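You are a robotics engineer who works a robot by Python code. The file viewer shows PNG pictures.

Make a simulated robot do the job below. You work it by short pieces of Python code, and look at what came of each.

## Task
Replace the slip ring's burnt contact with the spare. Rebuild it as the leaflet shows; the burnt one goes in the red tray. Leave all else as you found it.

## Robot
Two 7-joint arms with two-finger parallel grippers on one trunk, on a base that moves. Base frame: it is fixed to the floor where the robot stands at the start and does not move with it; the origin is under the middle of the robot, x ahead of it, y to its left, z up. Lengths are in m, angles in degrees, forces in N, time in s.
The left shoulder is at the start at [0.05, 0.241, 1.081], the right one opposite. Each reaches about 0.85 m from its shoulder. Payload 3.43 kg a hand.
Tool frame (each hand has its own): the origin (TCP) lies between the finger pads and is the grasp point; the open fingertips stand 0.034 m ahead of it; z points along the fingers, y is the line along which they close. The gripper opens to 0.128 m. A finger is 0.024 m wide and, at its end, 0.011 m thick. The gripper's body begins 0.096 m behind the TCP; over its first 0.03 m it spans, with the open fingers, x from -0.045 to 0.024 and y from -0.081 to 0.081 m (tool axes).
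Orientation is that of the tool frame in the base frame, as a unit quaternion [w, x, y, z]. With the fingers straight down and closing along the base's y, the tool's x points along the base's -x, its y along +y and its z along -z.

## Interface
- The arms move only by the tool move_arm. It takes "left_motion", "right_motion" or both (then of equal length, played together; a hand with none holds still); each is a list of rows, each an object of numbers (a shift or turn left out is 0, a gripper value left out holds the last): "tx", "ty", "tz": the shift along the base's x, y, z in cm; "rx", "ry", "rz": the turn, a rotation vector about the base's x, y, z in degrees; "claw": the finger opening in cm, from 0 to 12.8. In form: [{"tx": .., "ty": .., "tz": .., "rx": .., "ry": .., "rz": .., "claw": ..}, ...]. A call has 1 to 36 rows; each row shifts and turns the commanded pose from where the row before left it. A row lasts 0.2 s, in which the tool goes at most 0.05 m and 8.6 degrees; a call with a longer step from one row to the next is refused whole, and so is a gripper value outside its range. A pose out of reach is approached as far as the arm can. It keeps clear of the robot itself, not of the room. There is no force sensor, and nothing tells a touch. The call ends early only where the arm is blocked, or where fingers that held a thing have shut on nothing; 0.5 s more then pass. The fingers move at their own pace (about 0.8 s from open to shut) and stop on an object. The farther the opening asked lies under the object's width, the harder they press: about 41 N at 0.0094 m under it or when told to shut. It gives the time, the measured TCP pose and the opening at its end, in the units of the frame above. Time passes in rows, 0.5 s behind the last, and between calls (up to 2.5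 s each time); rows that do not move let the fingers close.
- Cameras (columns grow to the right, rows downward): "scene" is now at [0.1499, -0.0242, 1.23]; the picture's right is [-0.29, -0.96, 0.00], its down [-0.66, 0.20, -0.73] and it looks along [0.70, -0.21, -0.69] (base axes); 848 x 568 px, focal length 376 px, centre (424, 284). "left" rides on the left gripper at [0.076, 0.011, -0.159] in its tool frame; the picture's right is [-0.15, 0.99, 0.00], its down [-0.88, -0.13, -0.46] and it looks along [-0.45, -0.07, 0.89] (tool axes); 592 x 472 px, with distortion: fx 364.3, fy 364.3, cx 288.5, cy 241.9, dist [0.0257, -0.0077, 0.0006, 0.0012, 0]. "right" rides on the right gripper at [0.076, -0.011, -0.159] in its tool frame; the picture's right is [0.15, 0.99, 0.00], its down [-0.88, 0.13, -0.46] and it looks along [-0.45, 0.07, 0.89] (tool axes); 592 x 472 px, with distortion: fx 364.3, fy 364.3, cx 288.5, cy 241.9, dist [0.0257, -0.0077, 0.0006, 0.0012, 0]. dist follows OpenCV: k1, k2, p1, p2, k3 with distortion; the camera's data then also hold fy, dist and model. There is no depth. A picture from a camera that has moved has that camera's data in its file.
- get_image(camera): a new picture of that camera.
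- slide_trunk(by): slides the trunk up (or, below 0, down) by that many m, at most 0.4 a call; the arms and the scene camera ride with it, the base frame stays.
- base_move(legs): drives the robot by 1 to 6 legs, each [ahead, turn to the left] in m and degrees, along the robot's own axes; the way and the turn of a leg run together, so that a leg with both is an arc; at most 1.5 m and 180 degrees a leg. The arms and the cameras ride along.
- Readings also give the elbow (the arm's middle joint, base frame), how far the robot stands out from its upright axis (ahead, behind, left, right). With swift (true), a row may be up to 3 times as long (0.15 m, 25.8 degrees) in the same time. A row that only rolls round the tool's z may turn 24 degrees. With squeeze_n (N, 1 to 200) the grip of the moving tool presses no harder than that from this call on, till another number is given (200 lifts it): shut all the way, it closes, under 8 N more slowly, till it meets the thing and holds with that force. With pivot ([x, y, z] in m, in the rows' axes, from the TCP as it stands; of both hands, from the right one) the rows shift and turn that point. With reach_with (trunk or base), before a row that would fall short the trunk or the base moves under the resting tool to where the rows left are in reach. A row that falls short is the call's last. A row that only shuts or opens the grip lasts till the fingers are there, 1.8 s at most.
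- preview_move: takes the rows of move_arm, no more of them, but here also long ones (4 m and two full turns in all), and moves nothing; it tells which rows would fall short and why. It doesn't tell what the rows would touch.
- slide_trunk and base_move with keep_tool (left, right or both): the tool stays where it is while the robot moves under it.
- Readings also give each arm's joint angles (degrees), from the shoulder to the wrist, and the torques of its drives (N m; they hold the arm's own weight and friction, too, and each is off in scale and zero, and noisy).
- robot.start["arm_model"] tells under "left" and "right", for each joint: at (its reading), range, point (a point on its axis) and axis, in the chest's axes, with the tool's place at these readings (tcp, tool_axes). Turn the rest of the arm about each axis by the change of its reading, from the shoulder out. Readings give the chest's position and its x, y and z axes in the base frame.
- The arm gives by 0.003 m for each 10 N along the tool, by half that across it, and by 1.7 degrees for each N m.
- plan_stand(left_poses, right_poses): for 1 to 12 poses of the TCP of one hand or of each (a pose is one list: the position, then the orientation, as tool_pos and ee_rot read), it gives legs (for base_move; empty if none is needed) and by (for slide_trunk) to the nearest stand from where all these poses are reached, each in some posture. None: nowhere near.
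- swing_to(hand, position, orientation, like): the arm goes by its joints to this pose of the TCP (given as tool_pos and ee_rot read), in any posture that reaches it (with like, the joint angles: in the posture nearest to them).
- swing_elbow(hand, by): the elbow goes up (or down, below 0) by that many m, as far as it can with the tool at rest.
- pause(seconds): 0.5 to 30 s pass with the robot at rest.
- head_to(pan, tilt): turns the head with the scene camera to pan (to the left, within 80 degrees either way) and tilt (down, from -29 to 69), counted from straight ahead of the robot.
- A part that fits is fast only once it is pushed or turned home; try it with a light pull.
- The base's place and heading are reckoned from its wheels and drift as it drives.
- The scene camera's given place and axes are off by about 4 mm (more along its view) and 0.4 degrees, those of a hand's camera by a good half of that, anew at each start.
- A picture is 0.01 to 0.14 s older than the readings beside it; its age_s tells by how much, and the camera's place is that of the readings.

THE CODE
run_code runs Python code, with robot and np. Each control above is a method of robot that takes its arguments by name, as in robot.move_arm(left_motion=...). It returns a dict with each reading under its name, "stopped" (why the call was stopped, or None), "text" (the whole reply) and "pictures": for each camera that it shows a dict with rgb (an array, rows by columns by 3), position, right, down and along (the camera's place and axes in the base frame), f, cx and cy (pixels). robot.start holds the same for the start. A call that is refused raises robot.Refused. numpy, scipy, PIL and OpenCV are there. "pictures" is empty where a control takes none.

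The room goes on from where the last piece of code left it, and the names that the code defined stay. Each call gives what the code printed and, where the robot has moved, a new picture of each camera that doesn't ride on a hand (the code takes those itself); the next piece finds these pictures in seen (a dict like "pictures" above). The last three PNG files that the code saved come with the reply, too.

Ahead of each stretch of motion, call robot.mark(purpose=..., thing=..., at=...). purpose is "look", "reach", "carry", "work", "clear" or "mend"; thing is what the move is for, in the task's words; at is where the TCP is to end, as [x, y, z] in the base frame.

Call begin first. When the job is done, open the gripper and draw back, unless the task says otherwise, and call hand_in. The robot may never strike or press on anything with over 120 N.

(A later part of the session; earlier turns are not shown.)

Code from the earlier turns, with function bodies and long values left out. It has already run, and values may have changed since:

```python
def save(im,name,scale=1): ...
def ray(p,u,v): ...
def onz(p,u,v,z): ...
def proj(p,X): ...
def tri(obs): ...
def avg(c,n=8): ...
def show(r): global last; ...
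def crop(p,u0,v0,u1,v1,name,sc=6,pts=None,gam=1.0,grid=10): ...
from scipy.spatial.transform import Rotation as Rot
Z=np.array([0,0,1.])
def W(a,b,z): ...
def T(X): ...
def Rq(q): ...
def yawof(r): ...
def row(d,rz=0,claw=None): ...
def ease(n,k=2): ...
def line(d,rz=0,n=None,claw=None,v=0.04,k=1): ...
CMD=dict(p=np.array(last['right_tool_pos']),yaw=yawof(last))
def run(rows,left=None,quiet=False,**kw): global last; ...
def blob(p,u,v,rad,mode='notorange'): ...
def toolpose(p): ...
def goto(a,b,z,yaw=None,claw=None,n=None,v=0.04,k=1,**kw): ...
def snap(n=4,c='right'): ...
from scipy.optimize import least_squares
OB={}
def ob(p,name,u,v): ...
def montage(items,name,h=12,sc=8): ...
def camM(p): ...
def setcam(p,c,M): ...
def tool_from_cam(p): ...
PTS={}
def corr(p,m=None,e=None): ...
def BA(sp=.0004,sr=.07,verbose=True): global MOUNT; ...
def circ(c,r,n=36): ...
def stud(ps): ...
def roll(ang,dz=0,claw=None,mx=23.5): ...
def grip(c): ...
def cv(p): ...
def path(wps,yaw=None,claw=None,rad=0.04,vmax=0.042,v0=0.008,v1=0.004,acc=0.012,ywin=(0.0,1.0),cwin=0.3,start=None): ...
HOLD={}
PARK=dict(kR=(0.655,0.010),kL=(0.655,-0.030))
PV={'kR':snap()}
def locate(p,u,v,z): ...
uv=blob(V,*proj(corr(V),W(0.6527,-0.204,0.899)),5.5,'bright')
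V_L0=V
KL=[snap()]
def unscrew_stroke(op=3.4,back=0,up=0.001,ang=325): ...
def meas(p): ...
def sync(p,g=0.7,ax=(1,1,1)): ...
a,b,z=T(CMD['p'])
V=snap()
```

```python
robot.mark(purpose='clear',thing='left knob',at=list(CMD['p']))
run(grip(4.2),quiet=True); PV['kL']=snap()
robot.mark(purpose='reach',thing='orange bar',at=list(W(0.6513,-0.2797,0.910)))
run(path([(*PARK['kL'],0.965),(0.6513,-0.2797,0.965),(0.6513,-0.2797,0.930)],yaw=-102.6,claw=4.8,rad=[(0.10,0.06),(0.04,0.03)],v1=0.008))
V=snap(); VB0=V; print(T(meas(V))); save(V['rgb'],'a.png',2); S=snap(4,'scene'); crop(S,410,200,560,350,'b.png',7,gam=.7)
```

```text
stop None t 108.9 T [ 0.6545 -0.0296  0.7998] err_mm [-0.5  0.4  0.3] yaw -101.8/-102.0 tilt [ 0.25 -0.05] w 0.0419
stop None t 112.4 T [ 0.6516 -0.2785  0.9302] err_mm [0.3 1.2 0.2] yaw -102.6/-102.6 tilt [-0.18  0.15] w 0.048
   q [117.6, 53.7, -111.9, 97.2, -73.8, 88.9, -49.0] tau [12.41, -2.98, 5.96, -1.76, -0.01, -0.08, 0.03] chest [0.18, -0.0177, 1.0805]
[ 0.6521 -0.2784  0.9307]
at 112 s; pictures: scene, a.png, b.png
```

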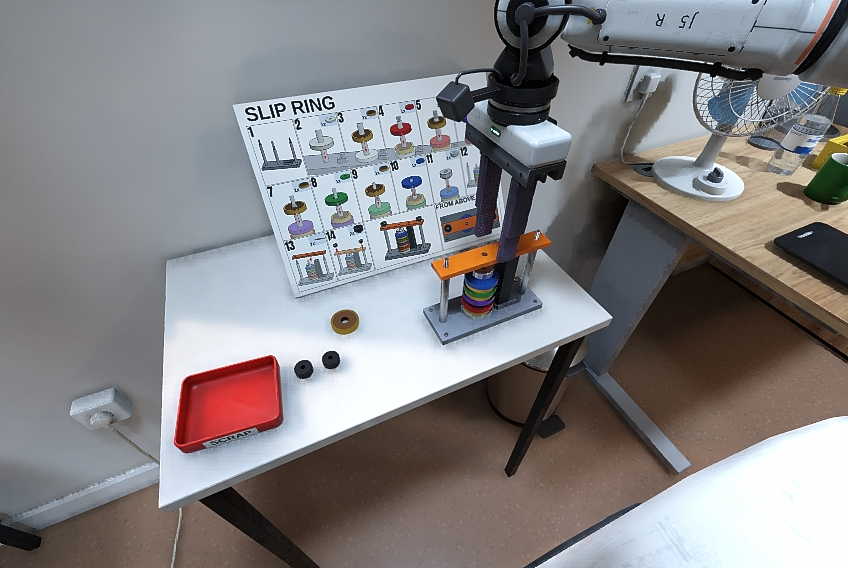

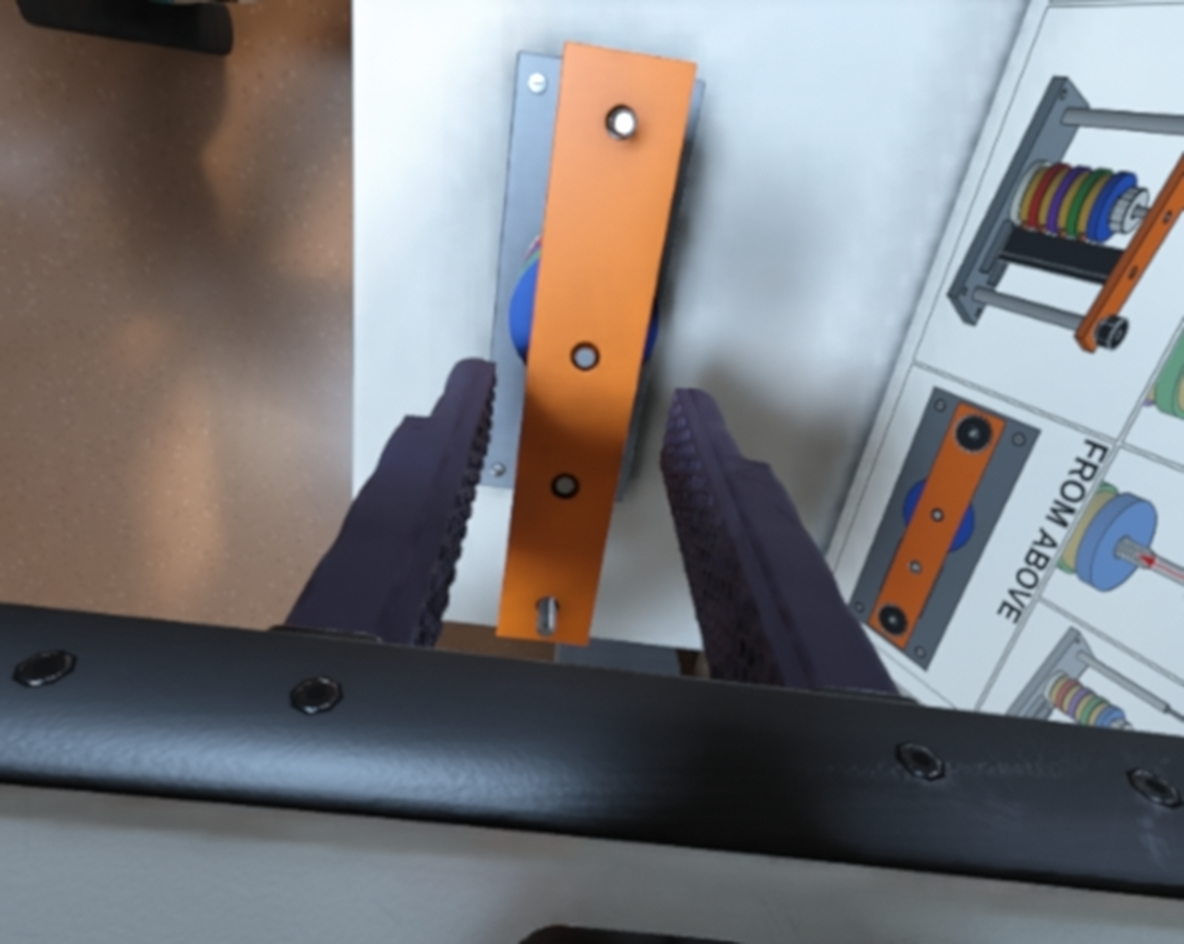

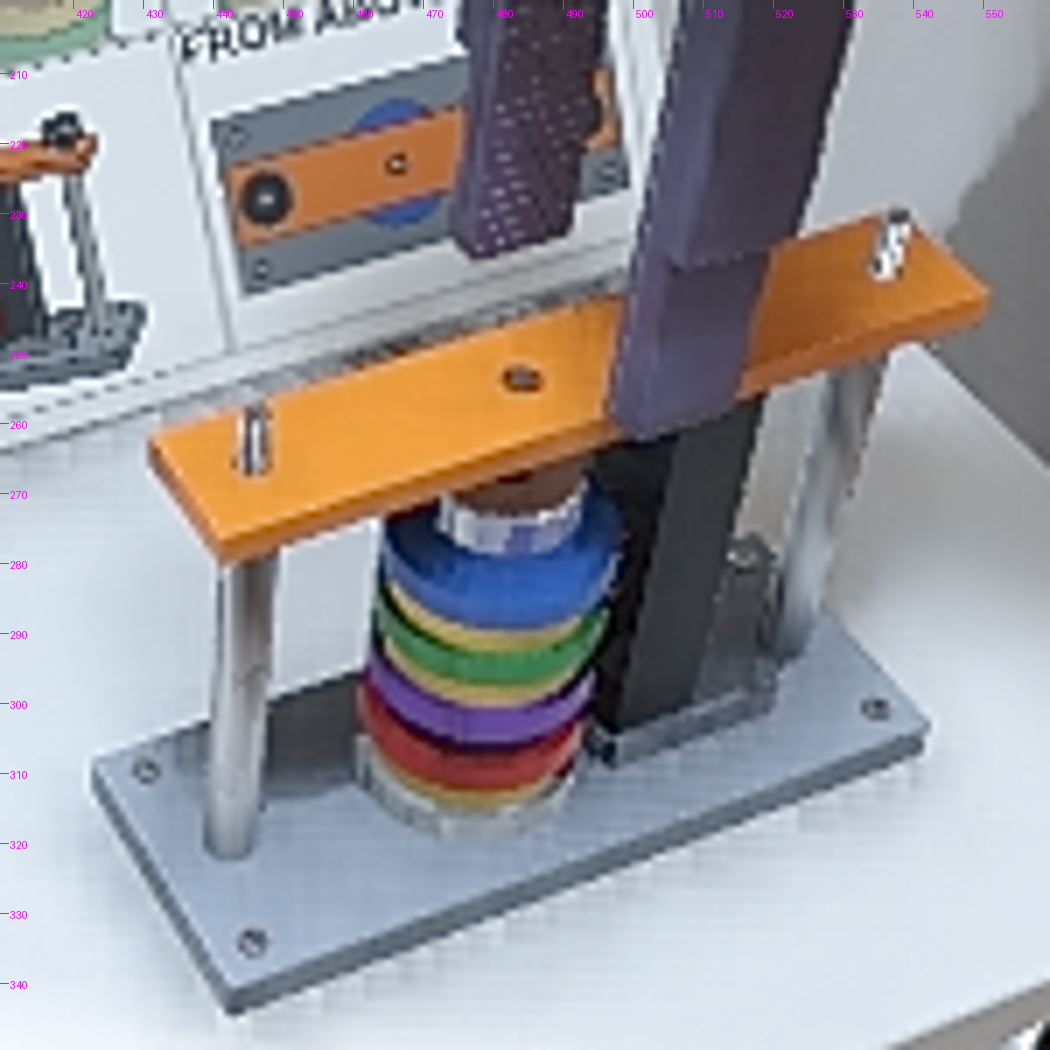

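```python
ob(V,'kL',*blob(V,311.5,61,6.5,'blue'));ob(V,'shaft',*blob(V,292.3,177.7,6.5,'blue'));ob(V,'pin',*blob(V,282.3,242.3,6,'blue'));ob(V,'hFL',268,41);ob(V,'hFR',248.7,234.3);ob(V,'kR',272.5,312.6)
montage([(V,uv) for uv in OB[id(V)][1].values()]+[(V_L0,uv) for uv in OB[id(V_L0)][1].values()],'a.png')
BA(sp=.0006,sr=.1)
def rel(p,uv,z):
    """offset from the tool axis in tool axes (mm), for a feature on plane z"""
    X=onz(corr(p),*uv,z); t,M=tool_from_cam(p); return M.T@(X-t)*1000
for n in ['kL','shaft','pin','kR']: print(n,rel(V,OB[id(V)][1][n],PTS[n][2]))
for uv in [(282.5,20.5),(348,32),(248.5,317),(293.5,323)]: print(rel(V,uv,.885))
```

```text
[ 0.18 -0.19 -0.25] [-0.   -0.03 -0.06] res 0.25
[ 0.25  0.32 -0.32] [ 0.01 -0.04 -0.07] res 0.37
[-0.4  -0.18 -0.18] [0.05 0.04 0.31] res 0.47
[-0.06 -0.49 -1.12] [-0.16  0.04 -0.05] res 0.39
[0.33 0.27 0.52] [ 0.05 -0.02 -0.01] res 0.25
[-0.3   0.27  1.34] [-0.09  0.02 -0.13] res 0.54
cost 73.70470835406282 mount [-0.8913 -1.1231 -0.5285] [-0.239   0.1406  0.1058] sd [0.4429 1.2724 2.2428] [0.1262 0.1031 0.1613]
hBL [ 0.6801 -0.1979  0.7704] [0.7 1.4 3.9]
hBR [ 0.678  -0.3628  0.7707] [0.5 0.6 3.7]
hFL [ 0.6243 -0.1955  0.7681] [0.6 0.8 4.7]
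hFR [ 0.6232 -0.3623  0.7705] [0.5 0.5 3.2]
kL [ 0.6524 -0.2034  0.8973] [0.5 0.5 2.7]
kR [ 0.6507 -0.3542  0.8988] [0.3 0.3 2.7]
pin [ 0.6512 -0.3079  0.8846] [0.3 0.3 2.7]
shaft [ 0.6517 -0.2652  0.8859] [0.4 0.4 2.7]
kL [74.9036 -0.4796 34.0252]
shaft [13.5917 -0.3867 45.2439]
pin [-29.201   -0.3744  46.3706]
kR [-74.1981  -0.3107  32.0399]
[ 89.8019 -16.6467  46.4649]
[89.6406 15.5537 46.385 ]
[-91.3624 -15.7757  45.8183]
[-92.0864  16.5657  45.7361]
at 112 s; pictures: a.png
```

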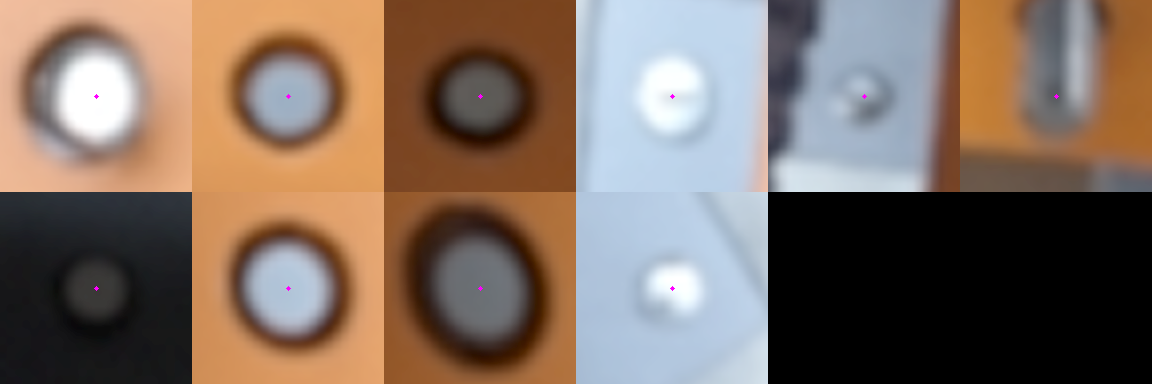

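```python
ob(V,'kR',272.5,314.7); BA(sp=.0006,sr=.12,verbose=True)
run(line(W(-0.0003,0,0.909-0.930),n=3)+grip(0))
VB1=snap()
robot.mark(purpose='carry',thing='orange bar',at=list(W(0.587,-0.065,0.794)))
run([row([0,0,d]) for d in [.002,.004,.005,.006,.005]])
VB2=snap(); save(VB1['rgb'],'a.png',2); save(VB2['rgb'],'b.png',2); S=snap(4,'scene'); crop(S,410,190,570,350,'c.png',7,gam=.7)
print(T(meas(VB1)),T(meas(VB2)))
```

```text
[ 0.34 -0.17  0.09] [-0.01 -0.06 -0.04] res 0.32
[0.19 0.4  0.11] [ 0.01 -0.05 -0.06] res 0.35
[-0.33 -0.15 -0.01] [0.04 0.05 0.33] res 0.32
[-0.15 -0.4  -0.96] [-0.18  0.03 -0.04] res 0.33
[0.24 0.15 0.2 ] [ 0.05 -0.   -0.05] res 0.22
[-0.3   0.17  0.57] [-0.05  0.01 -0.15] res 0.2
cost 33.68489188661064 mount [-1.0392 -0.2435 -0.0943] [-0.0412  0.1633  0.1275] sd [0.4456 1.2758 2.2434] [0.1281 0.1073 0.1666]
hBL [ 0.6801 -0.197   0.7683] [0.7 1.4 4. ]
hBR [ 0.6781 -0.3628  0.7697] [0.6 0.6 3.7]
hFL [ 0.6243 -0.1952  0.765 ] [0.6 0.9 4.9]
hFR [ 0.6232 -0.3621  0.7694] [0.5 0.5 3.2]
kL [ 0.6524 -0.2037  0.8977] [0.5 0.6 2.7]
kR [ 0.6507 -0.3542  0.8995] [0.4 0.4 2.7]
pin [ 0.6512 -0.3078  0.8846] [0.3 0.3 2.7]
shaft [ 0.6517 -0.2652  0.8859] [0.4 0.4 2.7]
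stop None t 114.9 T [ 0.6506 -0.2789  0.9103] err_mm [-0.4  0.8  1.3] yaw -102.6/-102.6 tilt [-0.18  0.15] w 0.0313
   q [115.5, 54.4, -112.6, 98.4, -75.6, 86.6, -48.5] tau [12.5, -2.07, 6.1, -1.68, -0.1, -0.08, -0.03] chest [0.18, -0.0177, 1.0805]
stop None t 116.2 T [ 0.6503 -0.2794  0.9316] err_mm [-0.7  0.3  0.6] yaw -102.6/-102.6 tilt [-0.1   0.23] w 0.0313
   q [117.3, 54.1, -111.1, 97.4, -74.1, 89.5, -48.8] tau [12.52, -2.83, 6.06, -2.0, -0.01, -0.01, -0.01] chest [0.1799, -0.0177, 1.0805]
[ 0.6508 -0.2788  0.91  ] [ 0.6504 -0.2787  0.932 ]
at 116 s; pictures: scene, a.png, b.png, c.png
```

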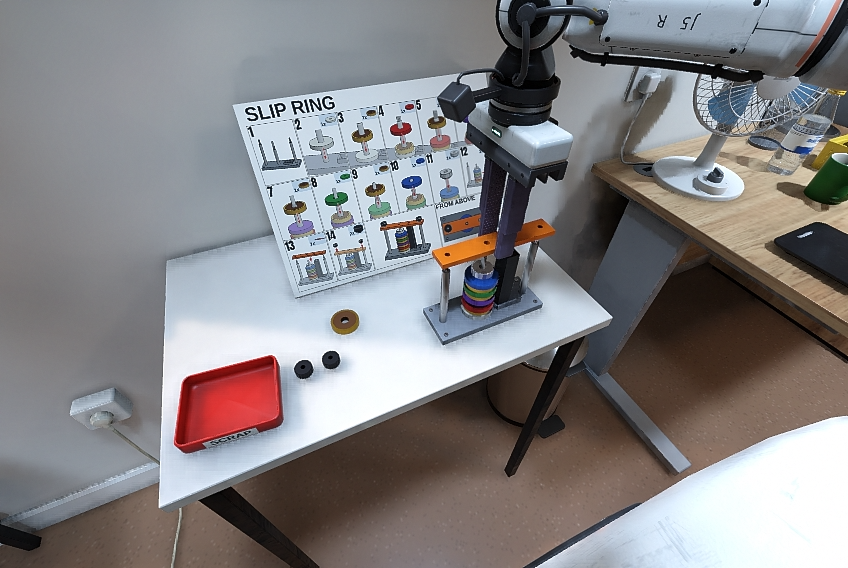

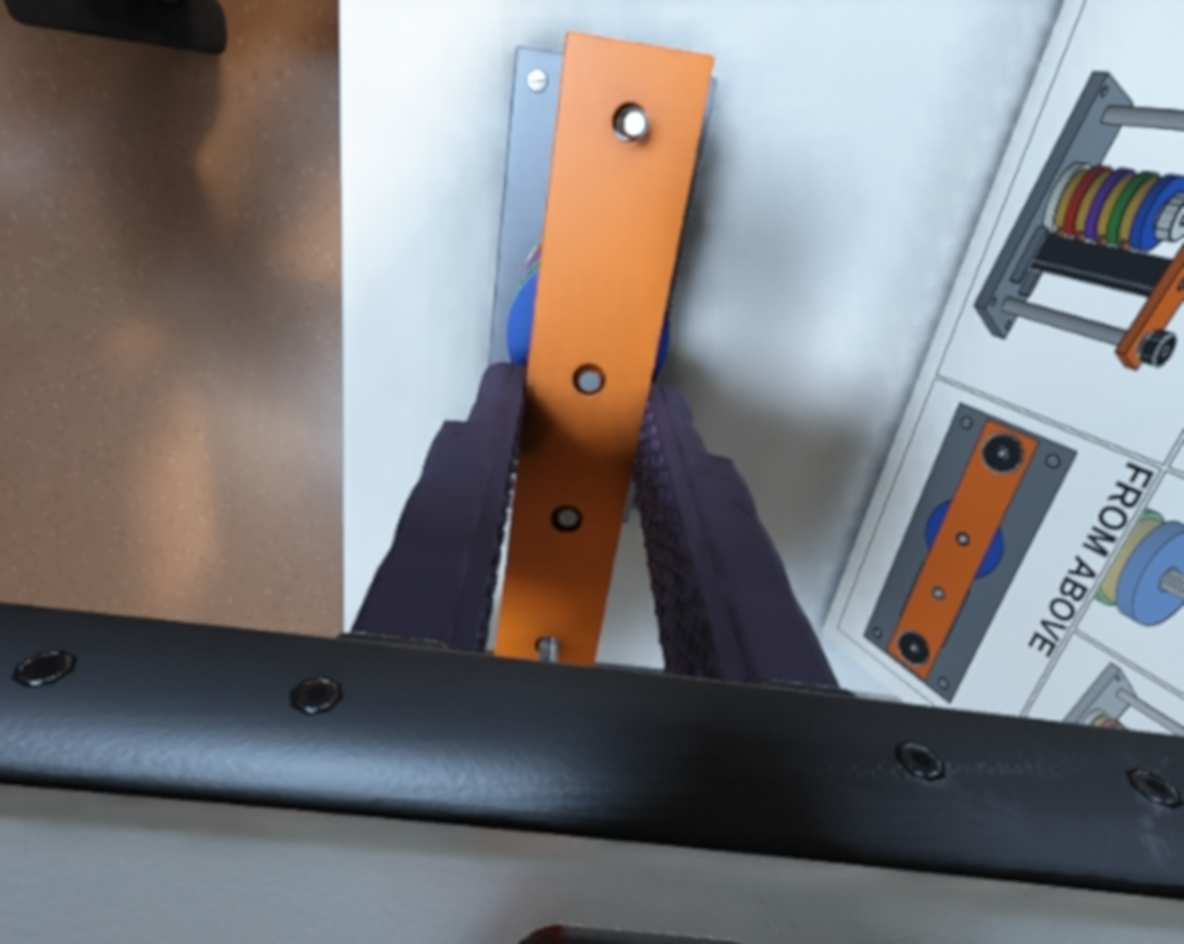

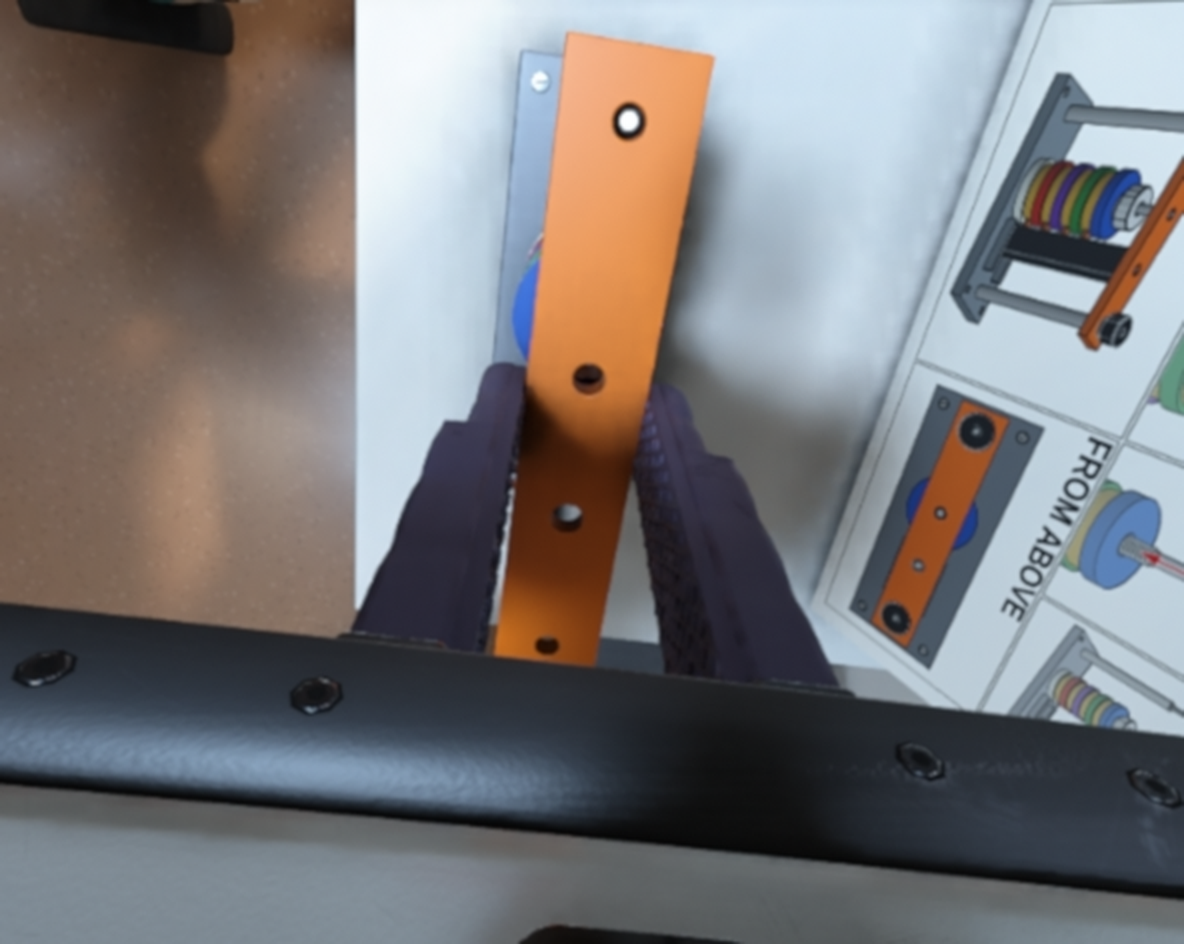

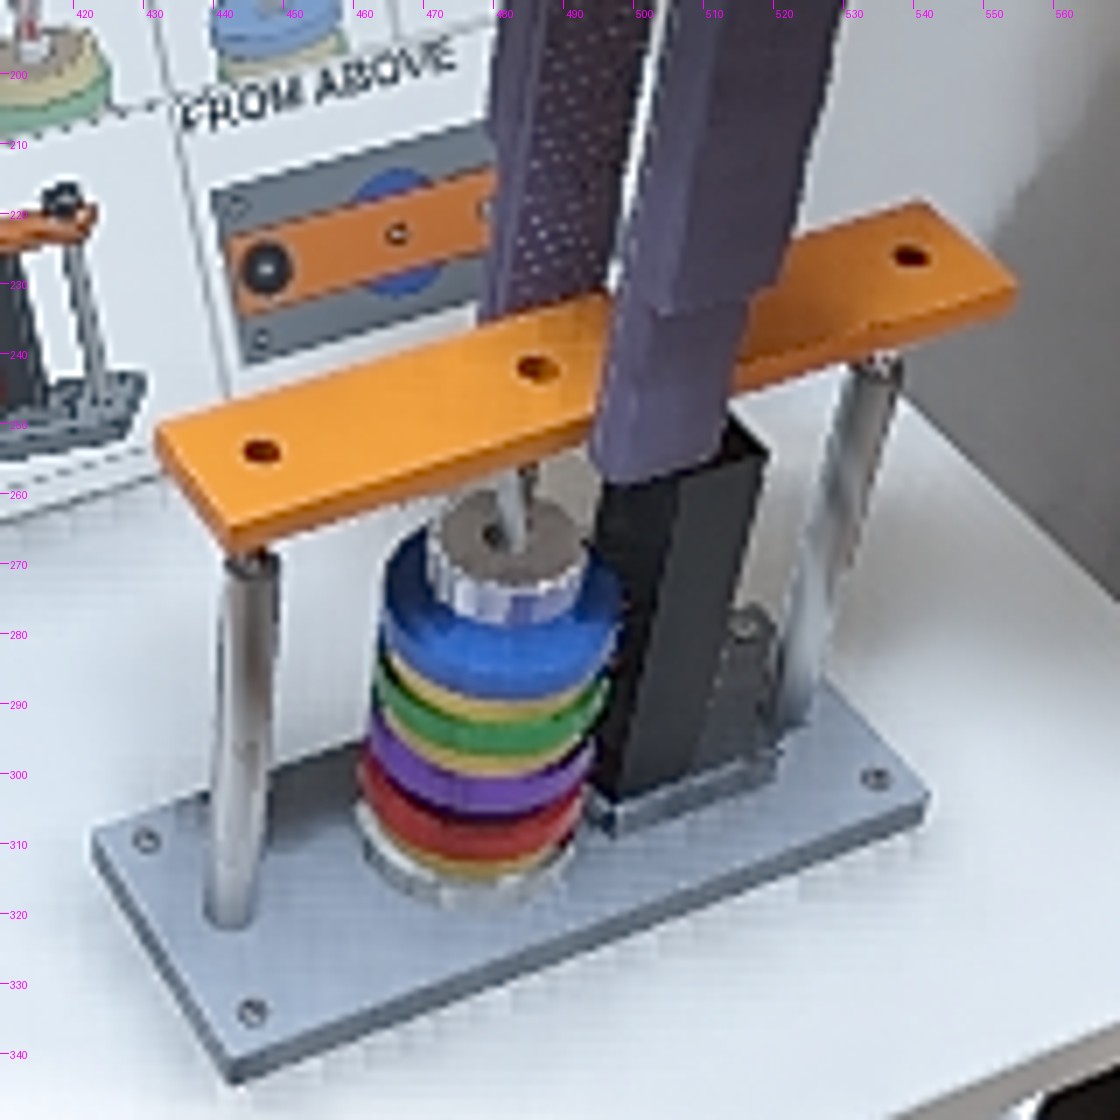

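```python
PARK['bar']=(0.588,-0.065)
a,b,z=T(CMD['p'])
run(path([(a,b,0.955),(0.588,-0.15,0.955),(*PARK['bar'],0.90),(*PARK['bar'],0.7945)],rad=[(0.02,0.03),(0.06,0.05),(0.05,0.07)],v0=0.015))
V=snap(); print(T(meas(V))); save(V['rgb'],'a.png',2); S=snap(4,'scene'); S_nobar=S; crop(S,410,210,570,350,'c.png',8,gam=.6);crop(S,280,340,460,440,'b.png',6)
```

```text
stop None t 119.3 T [ 0.5895 -0.0645  0.7943] err_mm [ 1.5  0.5 -0.2] yaw -102.6/-102.6 tilt [-0.18  0.15] w 0.0313
   q [104.3, 24.7, -116.1, 107.4, -82.7, 67.2, -11.0] tau [13.91, 0.48, 5.7, -0.81, -0.09, -0.18, 0.04] chest [0.18, -0.0177, 1.0809]
[ 0.5897 -0.0642  0.7951]
at 119 s; pictures: scene, a.png, c.png, b.png
```

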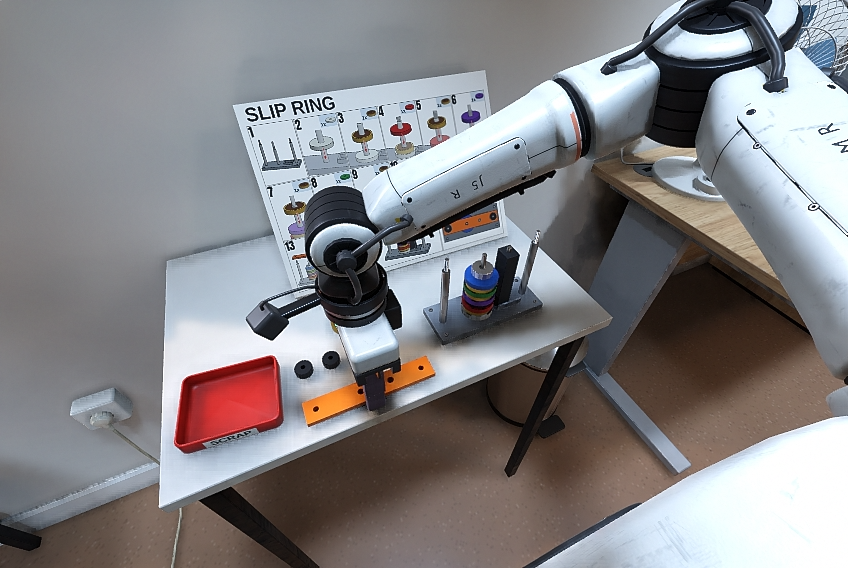

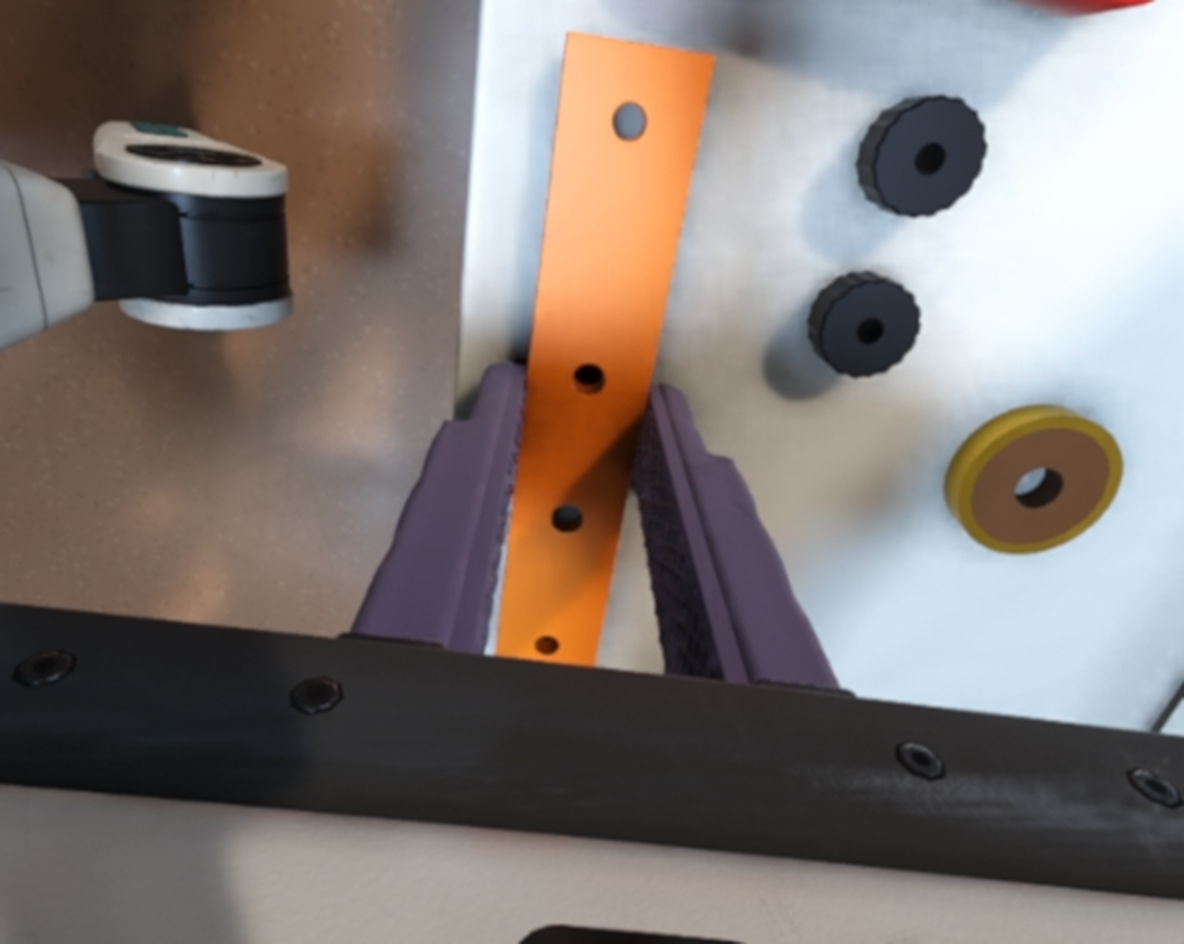

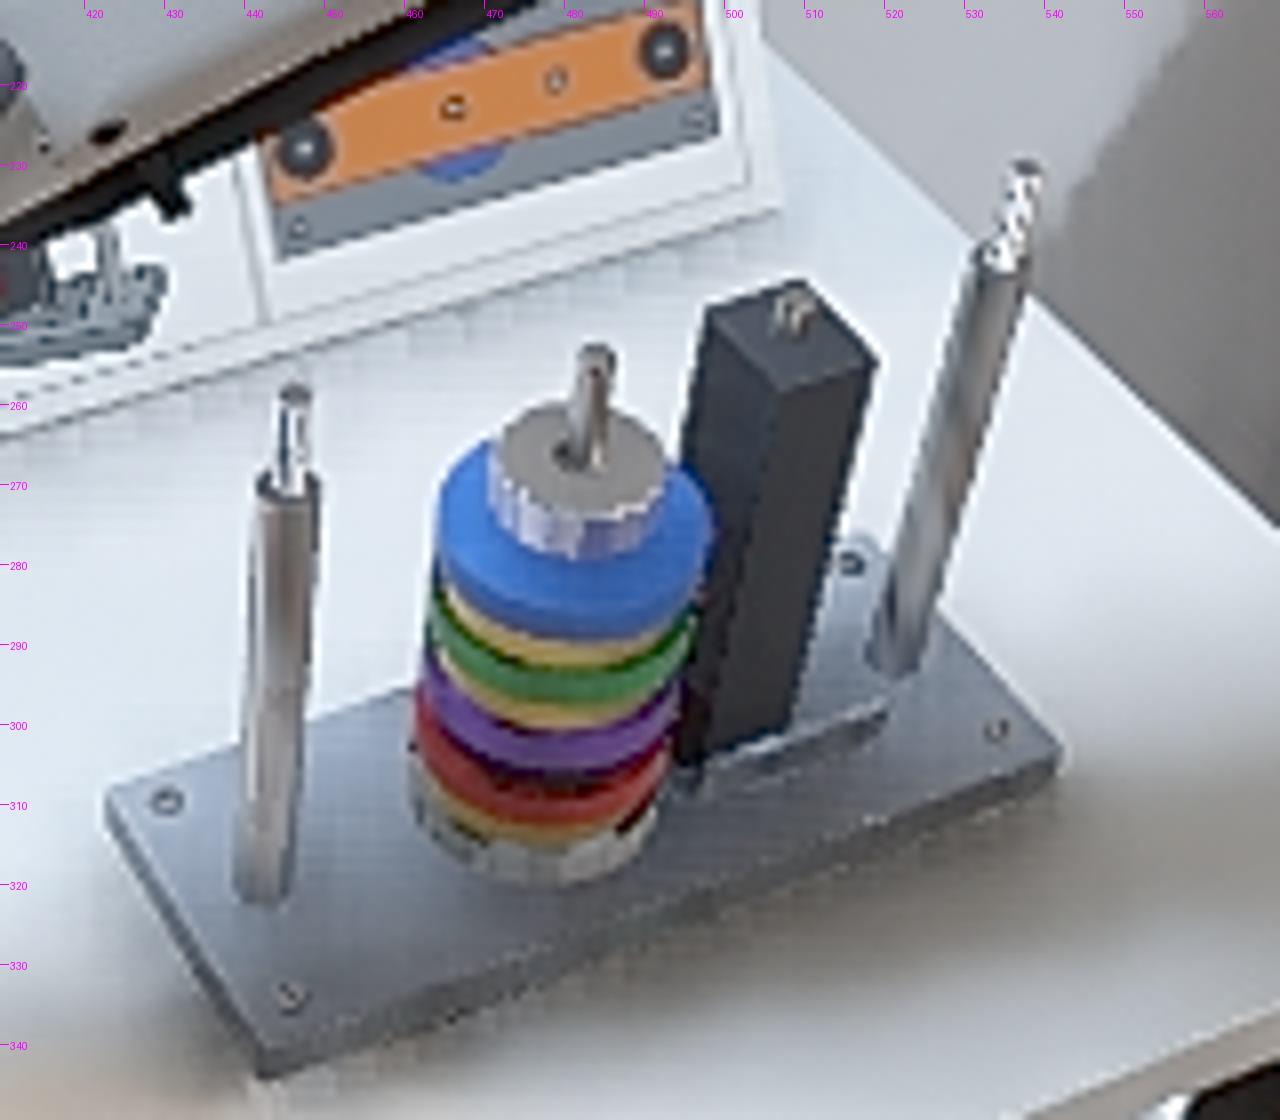

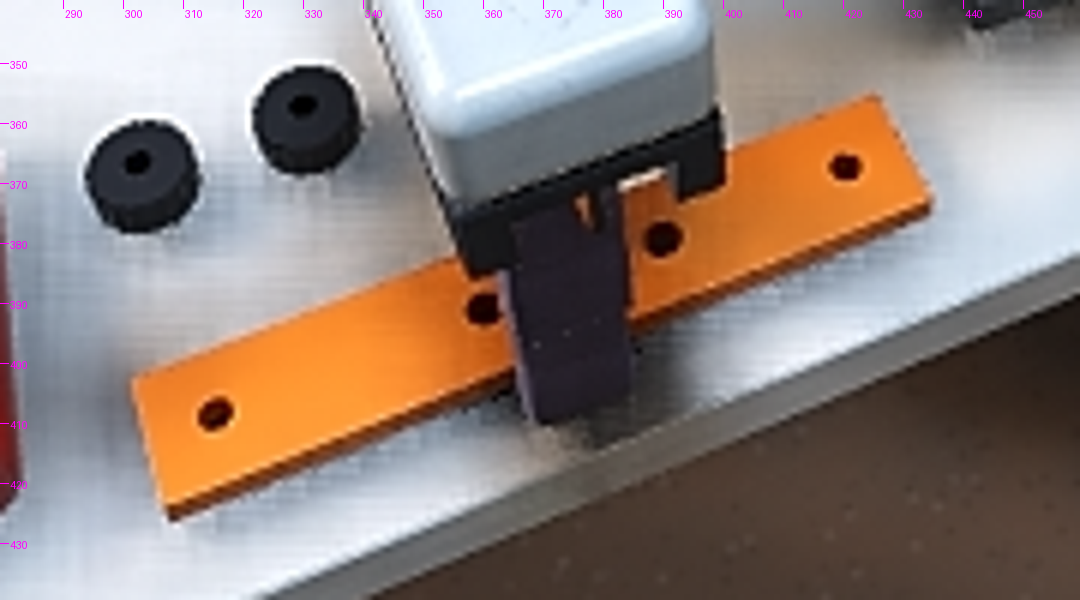

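```python
VB3=V
run(line([0,0,-0.001],n=1)+grip(4.6)); PV['bar']=snap()
for p in [VB3,PV['bar']]: print([np.round(blob(p,*uv,12),2) for uv in [(314.5,60),(294.5,189),(283,259)]],T(meas(p)))
robot.mark(purpose='reach',thing='brush block',at=list(W(0.6512,-0.3078,0.875)))
run(path([(*PARK['bar'],0.965),(0.6512,-0.3078,0.965),(0.6512,-0.3078,0.928)],rad=[(0.10,0.06),(0.04,0.03)],v1=0.008))
V=snap(); VK0=V; print(T(meas(V))); save(V['rgb'],'a.png',2); crop(V,220,0,380,290,'b.png',4,gam=.55)
```

```text
stop None t 120.2 T [ 0.5879 -0.0649  0.7939] err_mm [-0.1  0.1  0.4] yaw -102.6/-102.6 tilt [-0.18  0.15] w 0.0464
   q [104.2, 24.8, -116.2, 107.5, -82.8, 67.2, -11.0] tau [13.8, 0.03, 5.68, -1.26, -0.03, -0.08, -0.04] chest [0.18, -0.0177, 1.0809]
[array([314.12,  60.36]), array([294.45, 188.41]), array([283.98, 257.98])] [ 0.5897 -0.0642  0.7951]
[array([315.39,  60.97]), array([295.27, 186.78]), array([284.89, 256.01])] [ 0.5875 -0.0642  0.7944]
stop None t 123.6 T [ 0.6524 -0.3074  0.9281] err_mm [1.2 0.4 0.1] yaw -102.3/-102.6 tilt [ 0.09 -0.07] w 0.0464
   q [117.7, 56.9, -112.2, 96.1, -75.3, 90.0, -52.9] tau [11.94, -2.17, 5.96, -1.39, -0.12, -0.15, -0.04] chest [0.1808, -0.0174, 1.0794]
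[ 0.6526 -0.3079  0.9284]
at 124 s; pictures: scene, a.png, b.png
```

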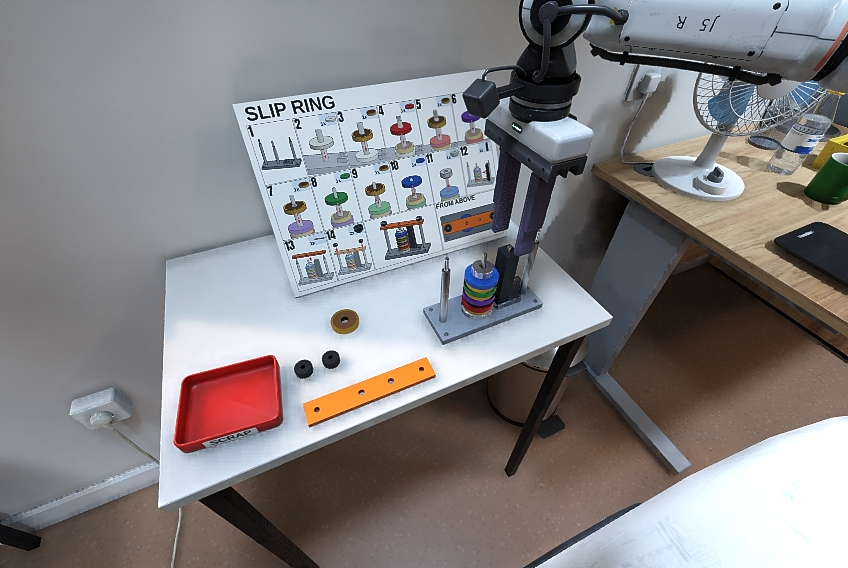

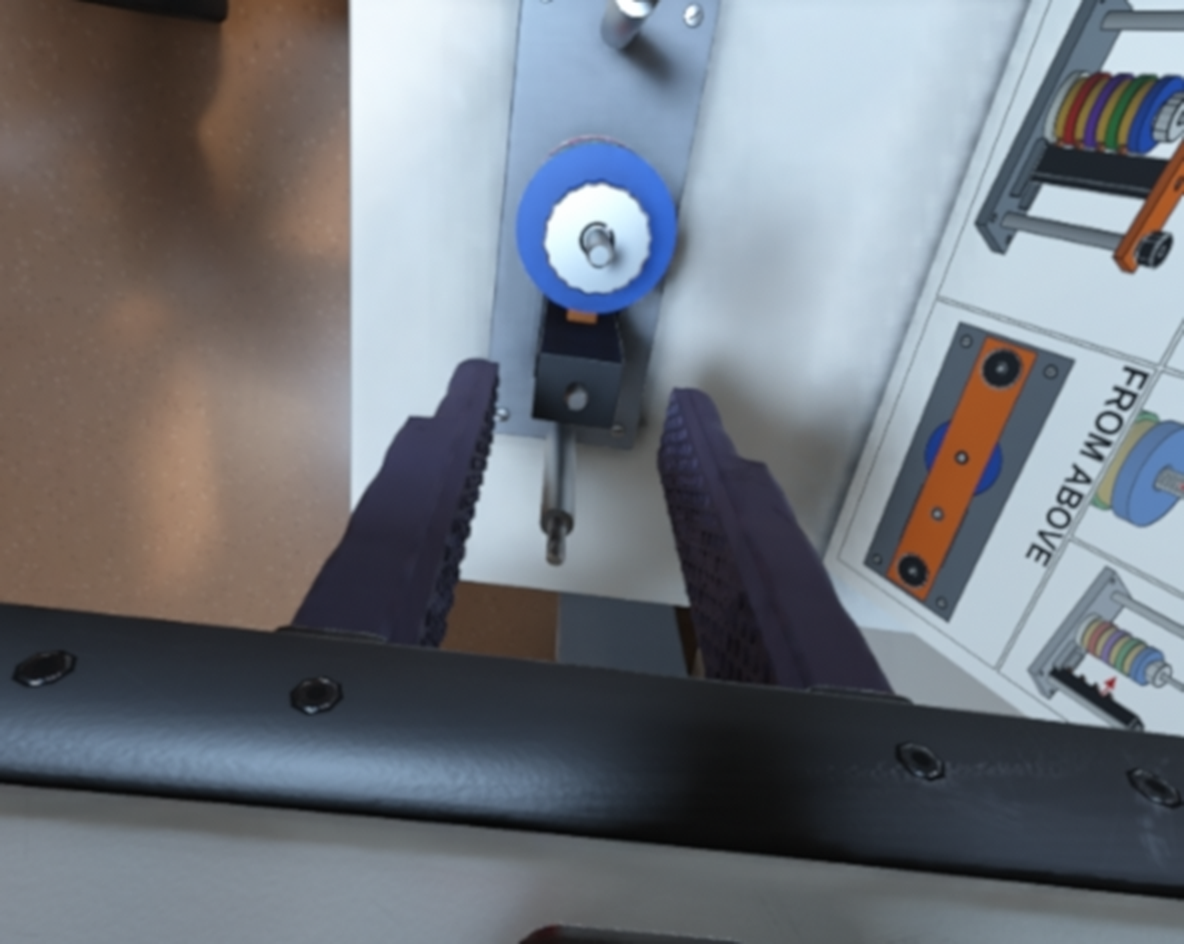

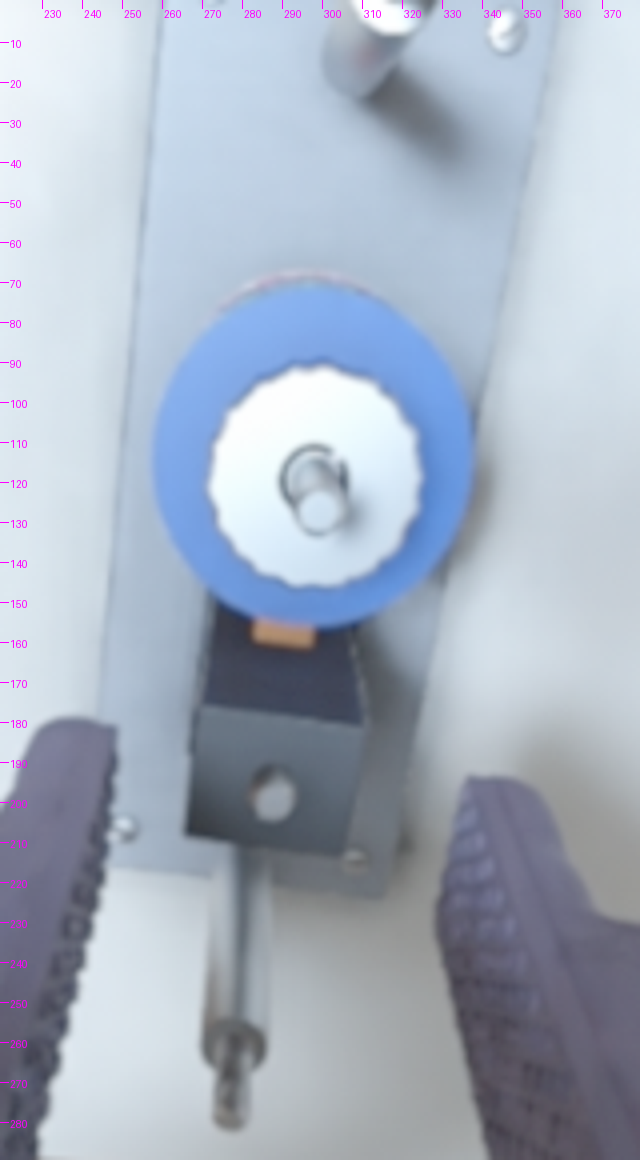

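```python
def pnp(p,obs,sp=.004,sr=.4,sig=.3):
    def f(e):
        q=setcam(p,p['position']+e[:3],Rot.from_rotvec(e[3:]).as_matrix()@camM(p))
        return np.r_[e[:3]/sp,e[3:]/np.radians(sr),((np.atleast_2d(proj(q,np.array([o[0] for o in obs])))-np.array([o[1] for o in obs]))/sig).ravel()]
    s=least_squares(f,np.zeros(6),x_scale=.001); e=s.x
    print('pnp',e[:3]*1000,np.degrees(e[3:]),'res',np.round(s.fun[6:]*sig,1))
    return setcam(p,p['position']+e[:3],Rot.from_rotvec(e[3:]).as_matrix()@camM(p))
c8=lambda x,y:(410+x/8-.5,210+y/8-.5)
PT={'kL':W(0.6524,-0.204,0.8985),'kR':W(0.6507,-0.3541,0.8985),'shaft':W(0.6517,-0.2652,0.8855),'pin':PTS['pin'],'hFL':W(0.6248,-0.1962,0.769),'hBL':W(0.680,-0.197,0.769),'hFR':W(0.6232,-0.3621,0.769),'hBR':W(0.6782,-0.3628,0.769)}
SC=pnp(S_nobar,[(PT['kL'],c8(295,392)),(PT['kR'],c8(1026,167)),(PT['shaft'],c8(597,353)),(PT['hFL'],c8(291,996)),(PT['hBL'],c8(167,800)),(PT['hFR'],c8(999,729)),(PT['hBR'],c8(851,560))])
q=corr(V)
for uv in [(269.5,175.5),(311,180.5),(265.5,207.5),(306,213.5)]: print('block',T(onz(q,*uv,.878)))
for uv in [(257.7,112),(337.7,115),(299,70),(297,156.5)]: print('blue',T(onz(q,*uv,.85)))
for uv in [(271.5,118),(325,118),(299,90.5),(297,146)]: print('nut',T(onz(q,*uv,.863)))
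for uv in [(289.5,119),(306,119)]: print('nuthole',T(onz(q,*uv,.863)))
print('rail',T(onz(SC,*c8(886,700),.773)),T(onz(SC,*c8(700,770),.773)))
sh=PT['shaft']; at=lambda z:np.array([sh[0],sh[1],z])
pts=np.vstack([circ(at(.863),.015,20),circ(at(.851),.024,30),circ(at(.768),.024,30)])
crop(SC,445,240,530,330,'a.png',12,proj(SC,pts),gam=.6)
# heights along the generator facing the camera
d=SC['position']-sh; d[2]=0; d/=np.linalg.norm(d)
zs=np.arange(.764,.868,.001)
uv=proj(SC,np.array([at(z)+d*.024 for z in zs]))
from scipy.ndimage import map_coordinates
for z,(u,v) in list(zip(zs,uv))[::2]: print(round(z,3),[int(map_coordinates(SC['rgb'][...,c].astype(float),[[v],[u]],order=1)[0]) for c in range(3)],end='; ')
```

```text
pnp [-1.5286  1.899   4.8279] [-0.0892  0.4746 -0.6048] res [-0.3 -0.1 -0.1 -0.   0.1 -0.1  0.   0.1  0.2 -0.3  0.3  0.2 -0.2  0.1]
block [ 0.6393 -0.2969  0.878 ]
block [ 0.6641 -0.2966  0.878 ]
block [ 0.6391 -0.3174  0.878 ]
block [ 0.6645 -0.318   0.878 ]
blue [ 0.6272 -0.2665  0.85  ]
blue [ 0.6766 -0.2615  0.85  ]
blue [ 0.649  -0.2399  0.85  ]
blue [ 0.6554 -0.2904  0.85  ]
nut [ 0.6364 -0.2668  0.863 ]
nut [ 0.6676 -0.2625  0.863 ]
nut [ 0.6502 -0.2498  0.863 ]
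nut [ 0.6537 -0.2809  0.863 ]
nuthole [ 0.647  -0.2659  0.863 ]
nuthole [ 0.6566 -0.2646  0.863 ]
rail [ 0.6378 -0.3426  0.773 ] [ 0.6378 -0.2968  0.773 ]
0.764 [40, 43, 48]; 0.766 [44, 47, 50]; 0.768 [60, 62, 65]; 0.77 [62, 63, 66]; 0.772 [60, 61, 64]; 0.774 [63, 65, 67]; 0.776 [69, 69, 69]; 0.778 [60, 56, 46]; 0.78 [58, 46, 28]; 0.782 [64, 44, 21]; 0.784 [67, 35, 17]; 0.786 [54, 13, 3]; 0.788 [60, 13, 11]; 0.79 [61, 15, 14]; 0.792 [49, 8, 8]; 0.794 [37, 5, 5]; 0.796 [27, 5, 6]; 0.798 [14, 2, 6]; 0.8 [10, 1, 15]; 0.802 [41, 30, 56]; 0.804 [39, 24, 59]; 0.806 [37, 23, 61]; 0.808 [35, 20, 56]; 0.81 [29, 14, 38]; 0.812 [47, 29, 30]; 0.814 [106, 82, 56]; 0.816 [99, 75, 32]; 0.818 [87, 74, 33]; 0.82 [38, 45, 12]; 0.822 [27, 49, 21]; 0.824 [24, 52, 27]; 0.826 [24, 51, 24]; 0.828 [26, 44, 11]; 0.83 [67, 67, 24]; 0.832 [110, 94, 44]; 0.834 [109, 89, 50]; 0.836 [83, 73, 62]; 0.838 [28, 32, 54]; 0.84 [24, 38, 80]; 0.842 [20, 41, 93]; 0.844 [22, 48, 114]; 0.846 [29, 61, 139]; 0.848 [20, 55, 138]; 0.85 [18, 53, 136]; 0.852 [20, 54, 136]; 0.854 [17, 48, 126]; 0.856 [15, 40, 108]; 0.858 [47, 62, 113]; 0.86 [104, 111, 145]; 0.862 [100, 103, 130]; 0.864 [98, 101, 126]; 0.866 [96, 100, 122];
at 124 s; pictures: a.png
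```

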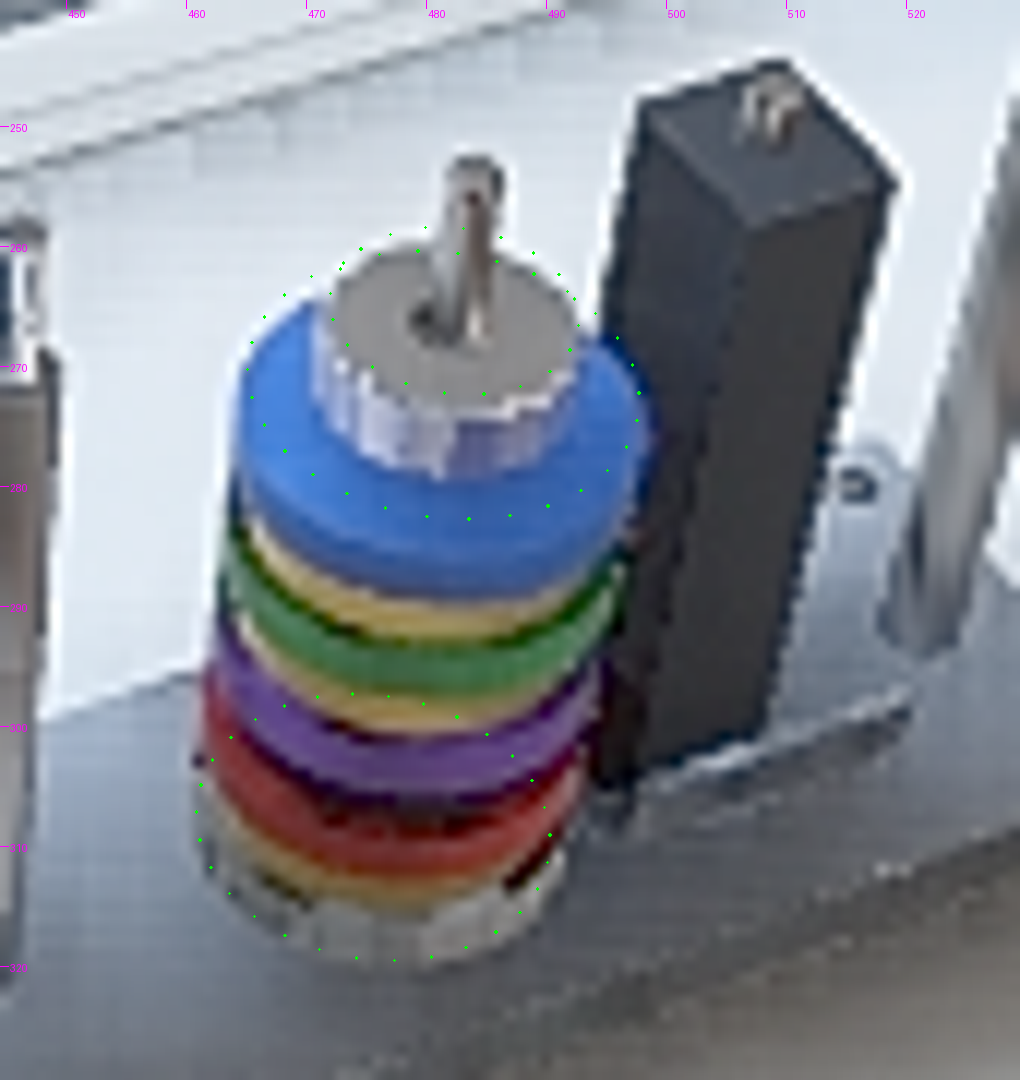

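```python
run(line(W(0.6507,-0.3085,0.850)-CMD['p'],n=4,claw=4.0)+grip(0))
VK1=snap(); print(T(meas(VK1)))
robot.mark(purpose='work',thing='brush block',at=list(W(0.6505,-0.3305,0.850)))
U=W(0.0113,1,0)
run(line(-U*0.005,n=3))
V=snap(); print(T(meas(V))); crop(VK1,200,40,400,335,'a.png',4,gam=.6); crop(V,200,40,400,335,'b.png',4,gam=.6)
```

```text
stop None t 126.2 T [ 0.6504 -0.3063  0.8508] err_mm [-0.3  2.2  0.8] yaw -102.3/-102.6 tilt [ 0.02 -0.16] w 0.0253
   q [110.4, 57.6, -116.1, 98.5, -80.6, 80.1, -51.6] tau [12.37, -2.07, 6.12, -1.21, -0.09, -0.05, -0.03] chest [0.1809, -0.0174, 1.0797]
[ 0.651  -0.3067  0.8511]
stop None t 127.0 T [ 0.6517 -0.3128  0.85  ] err_mm [1.  0.7 0. ] yaw -102.3/-102.6 tilt [ 0.09 -0.07] w 0.0253
   q [110.4, 58.3, -116.1, 98.3, -80.7, 80.2, -52.5] tau [12.27, -1.92, 6.17, -1.46, -0.1, -0.02, -0.03] chest [0.1808, -0.0175, 1.0797]
[ 0.6511 -0.3127  0.8511]
at 127 s; pictures: scene, a.png, b.png
```

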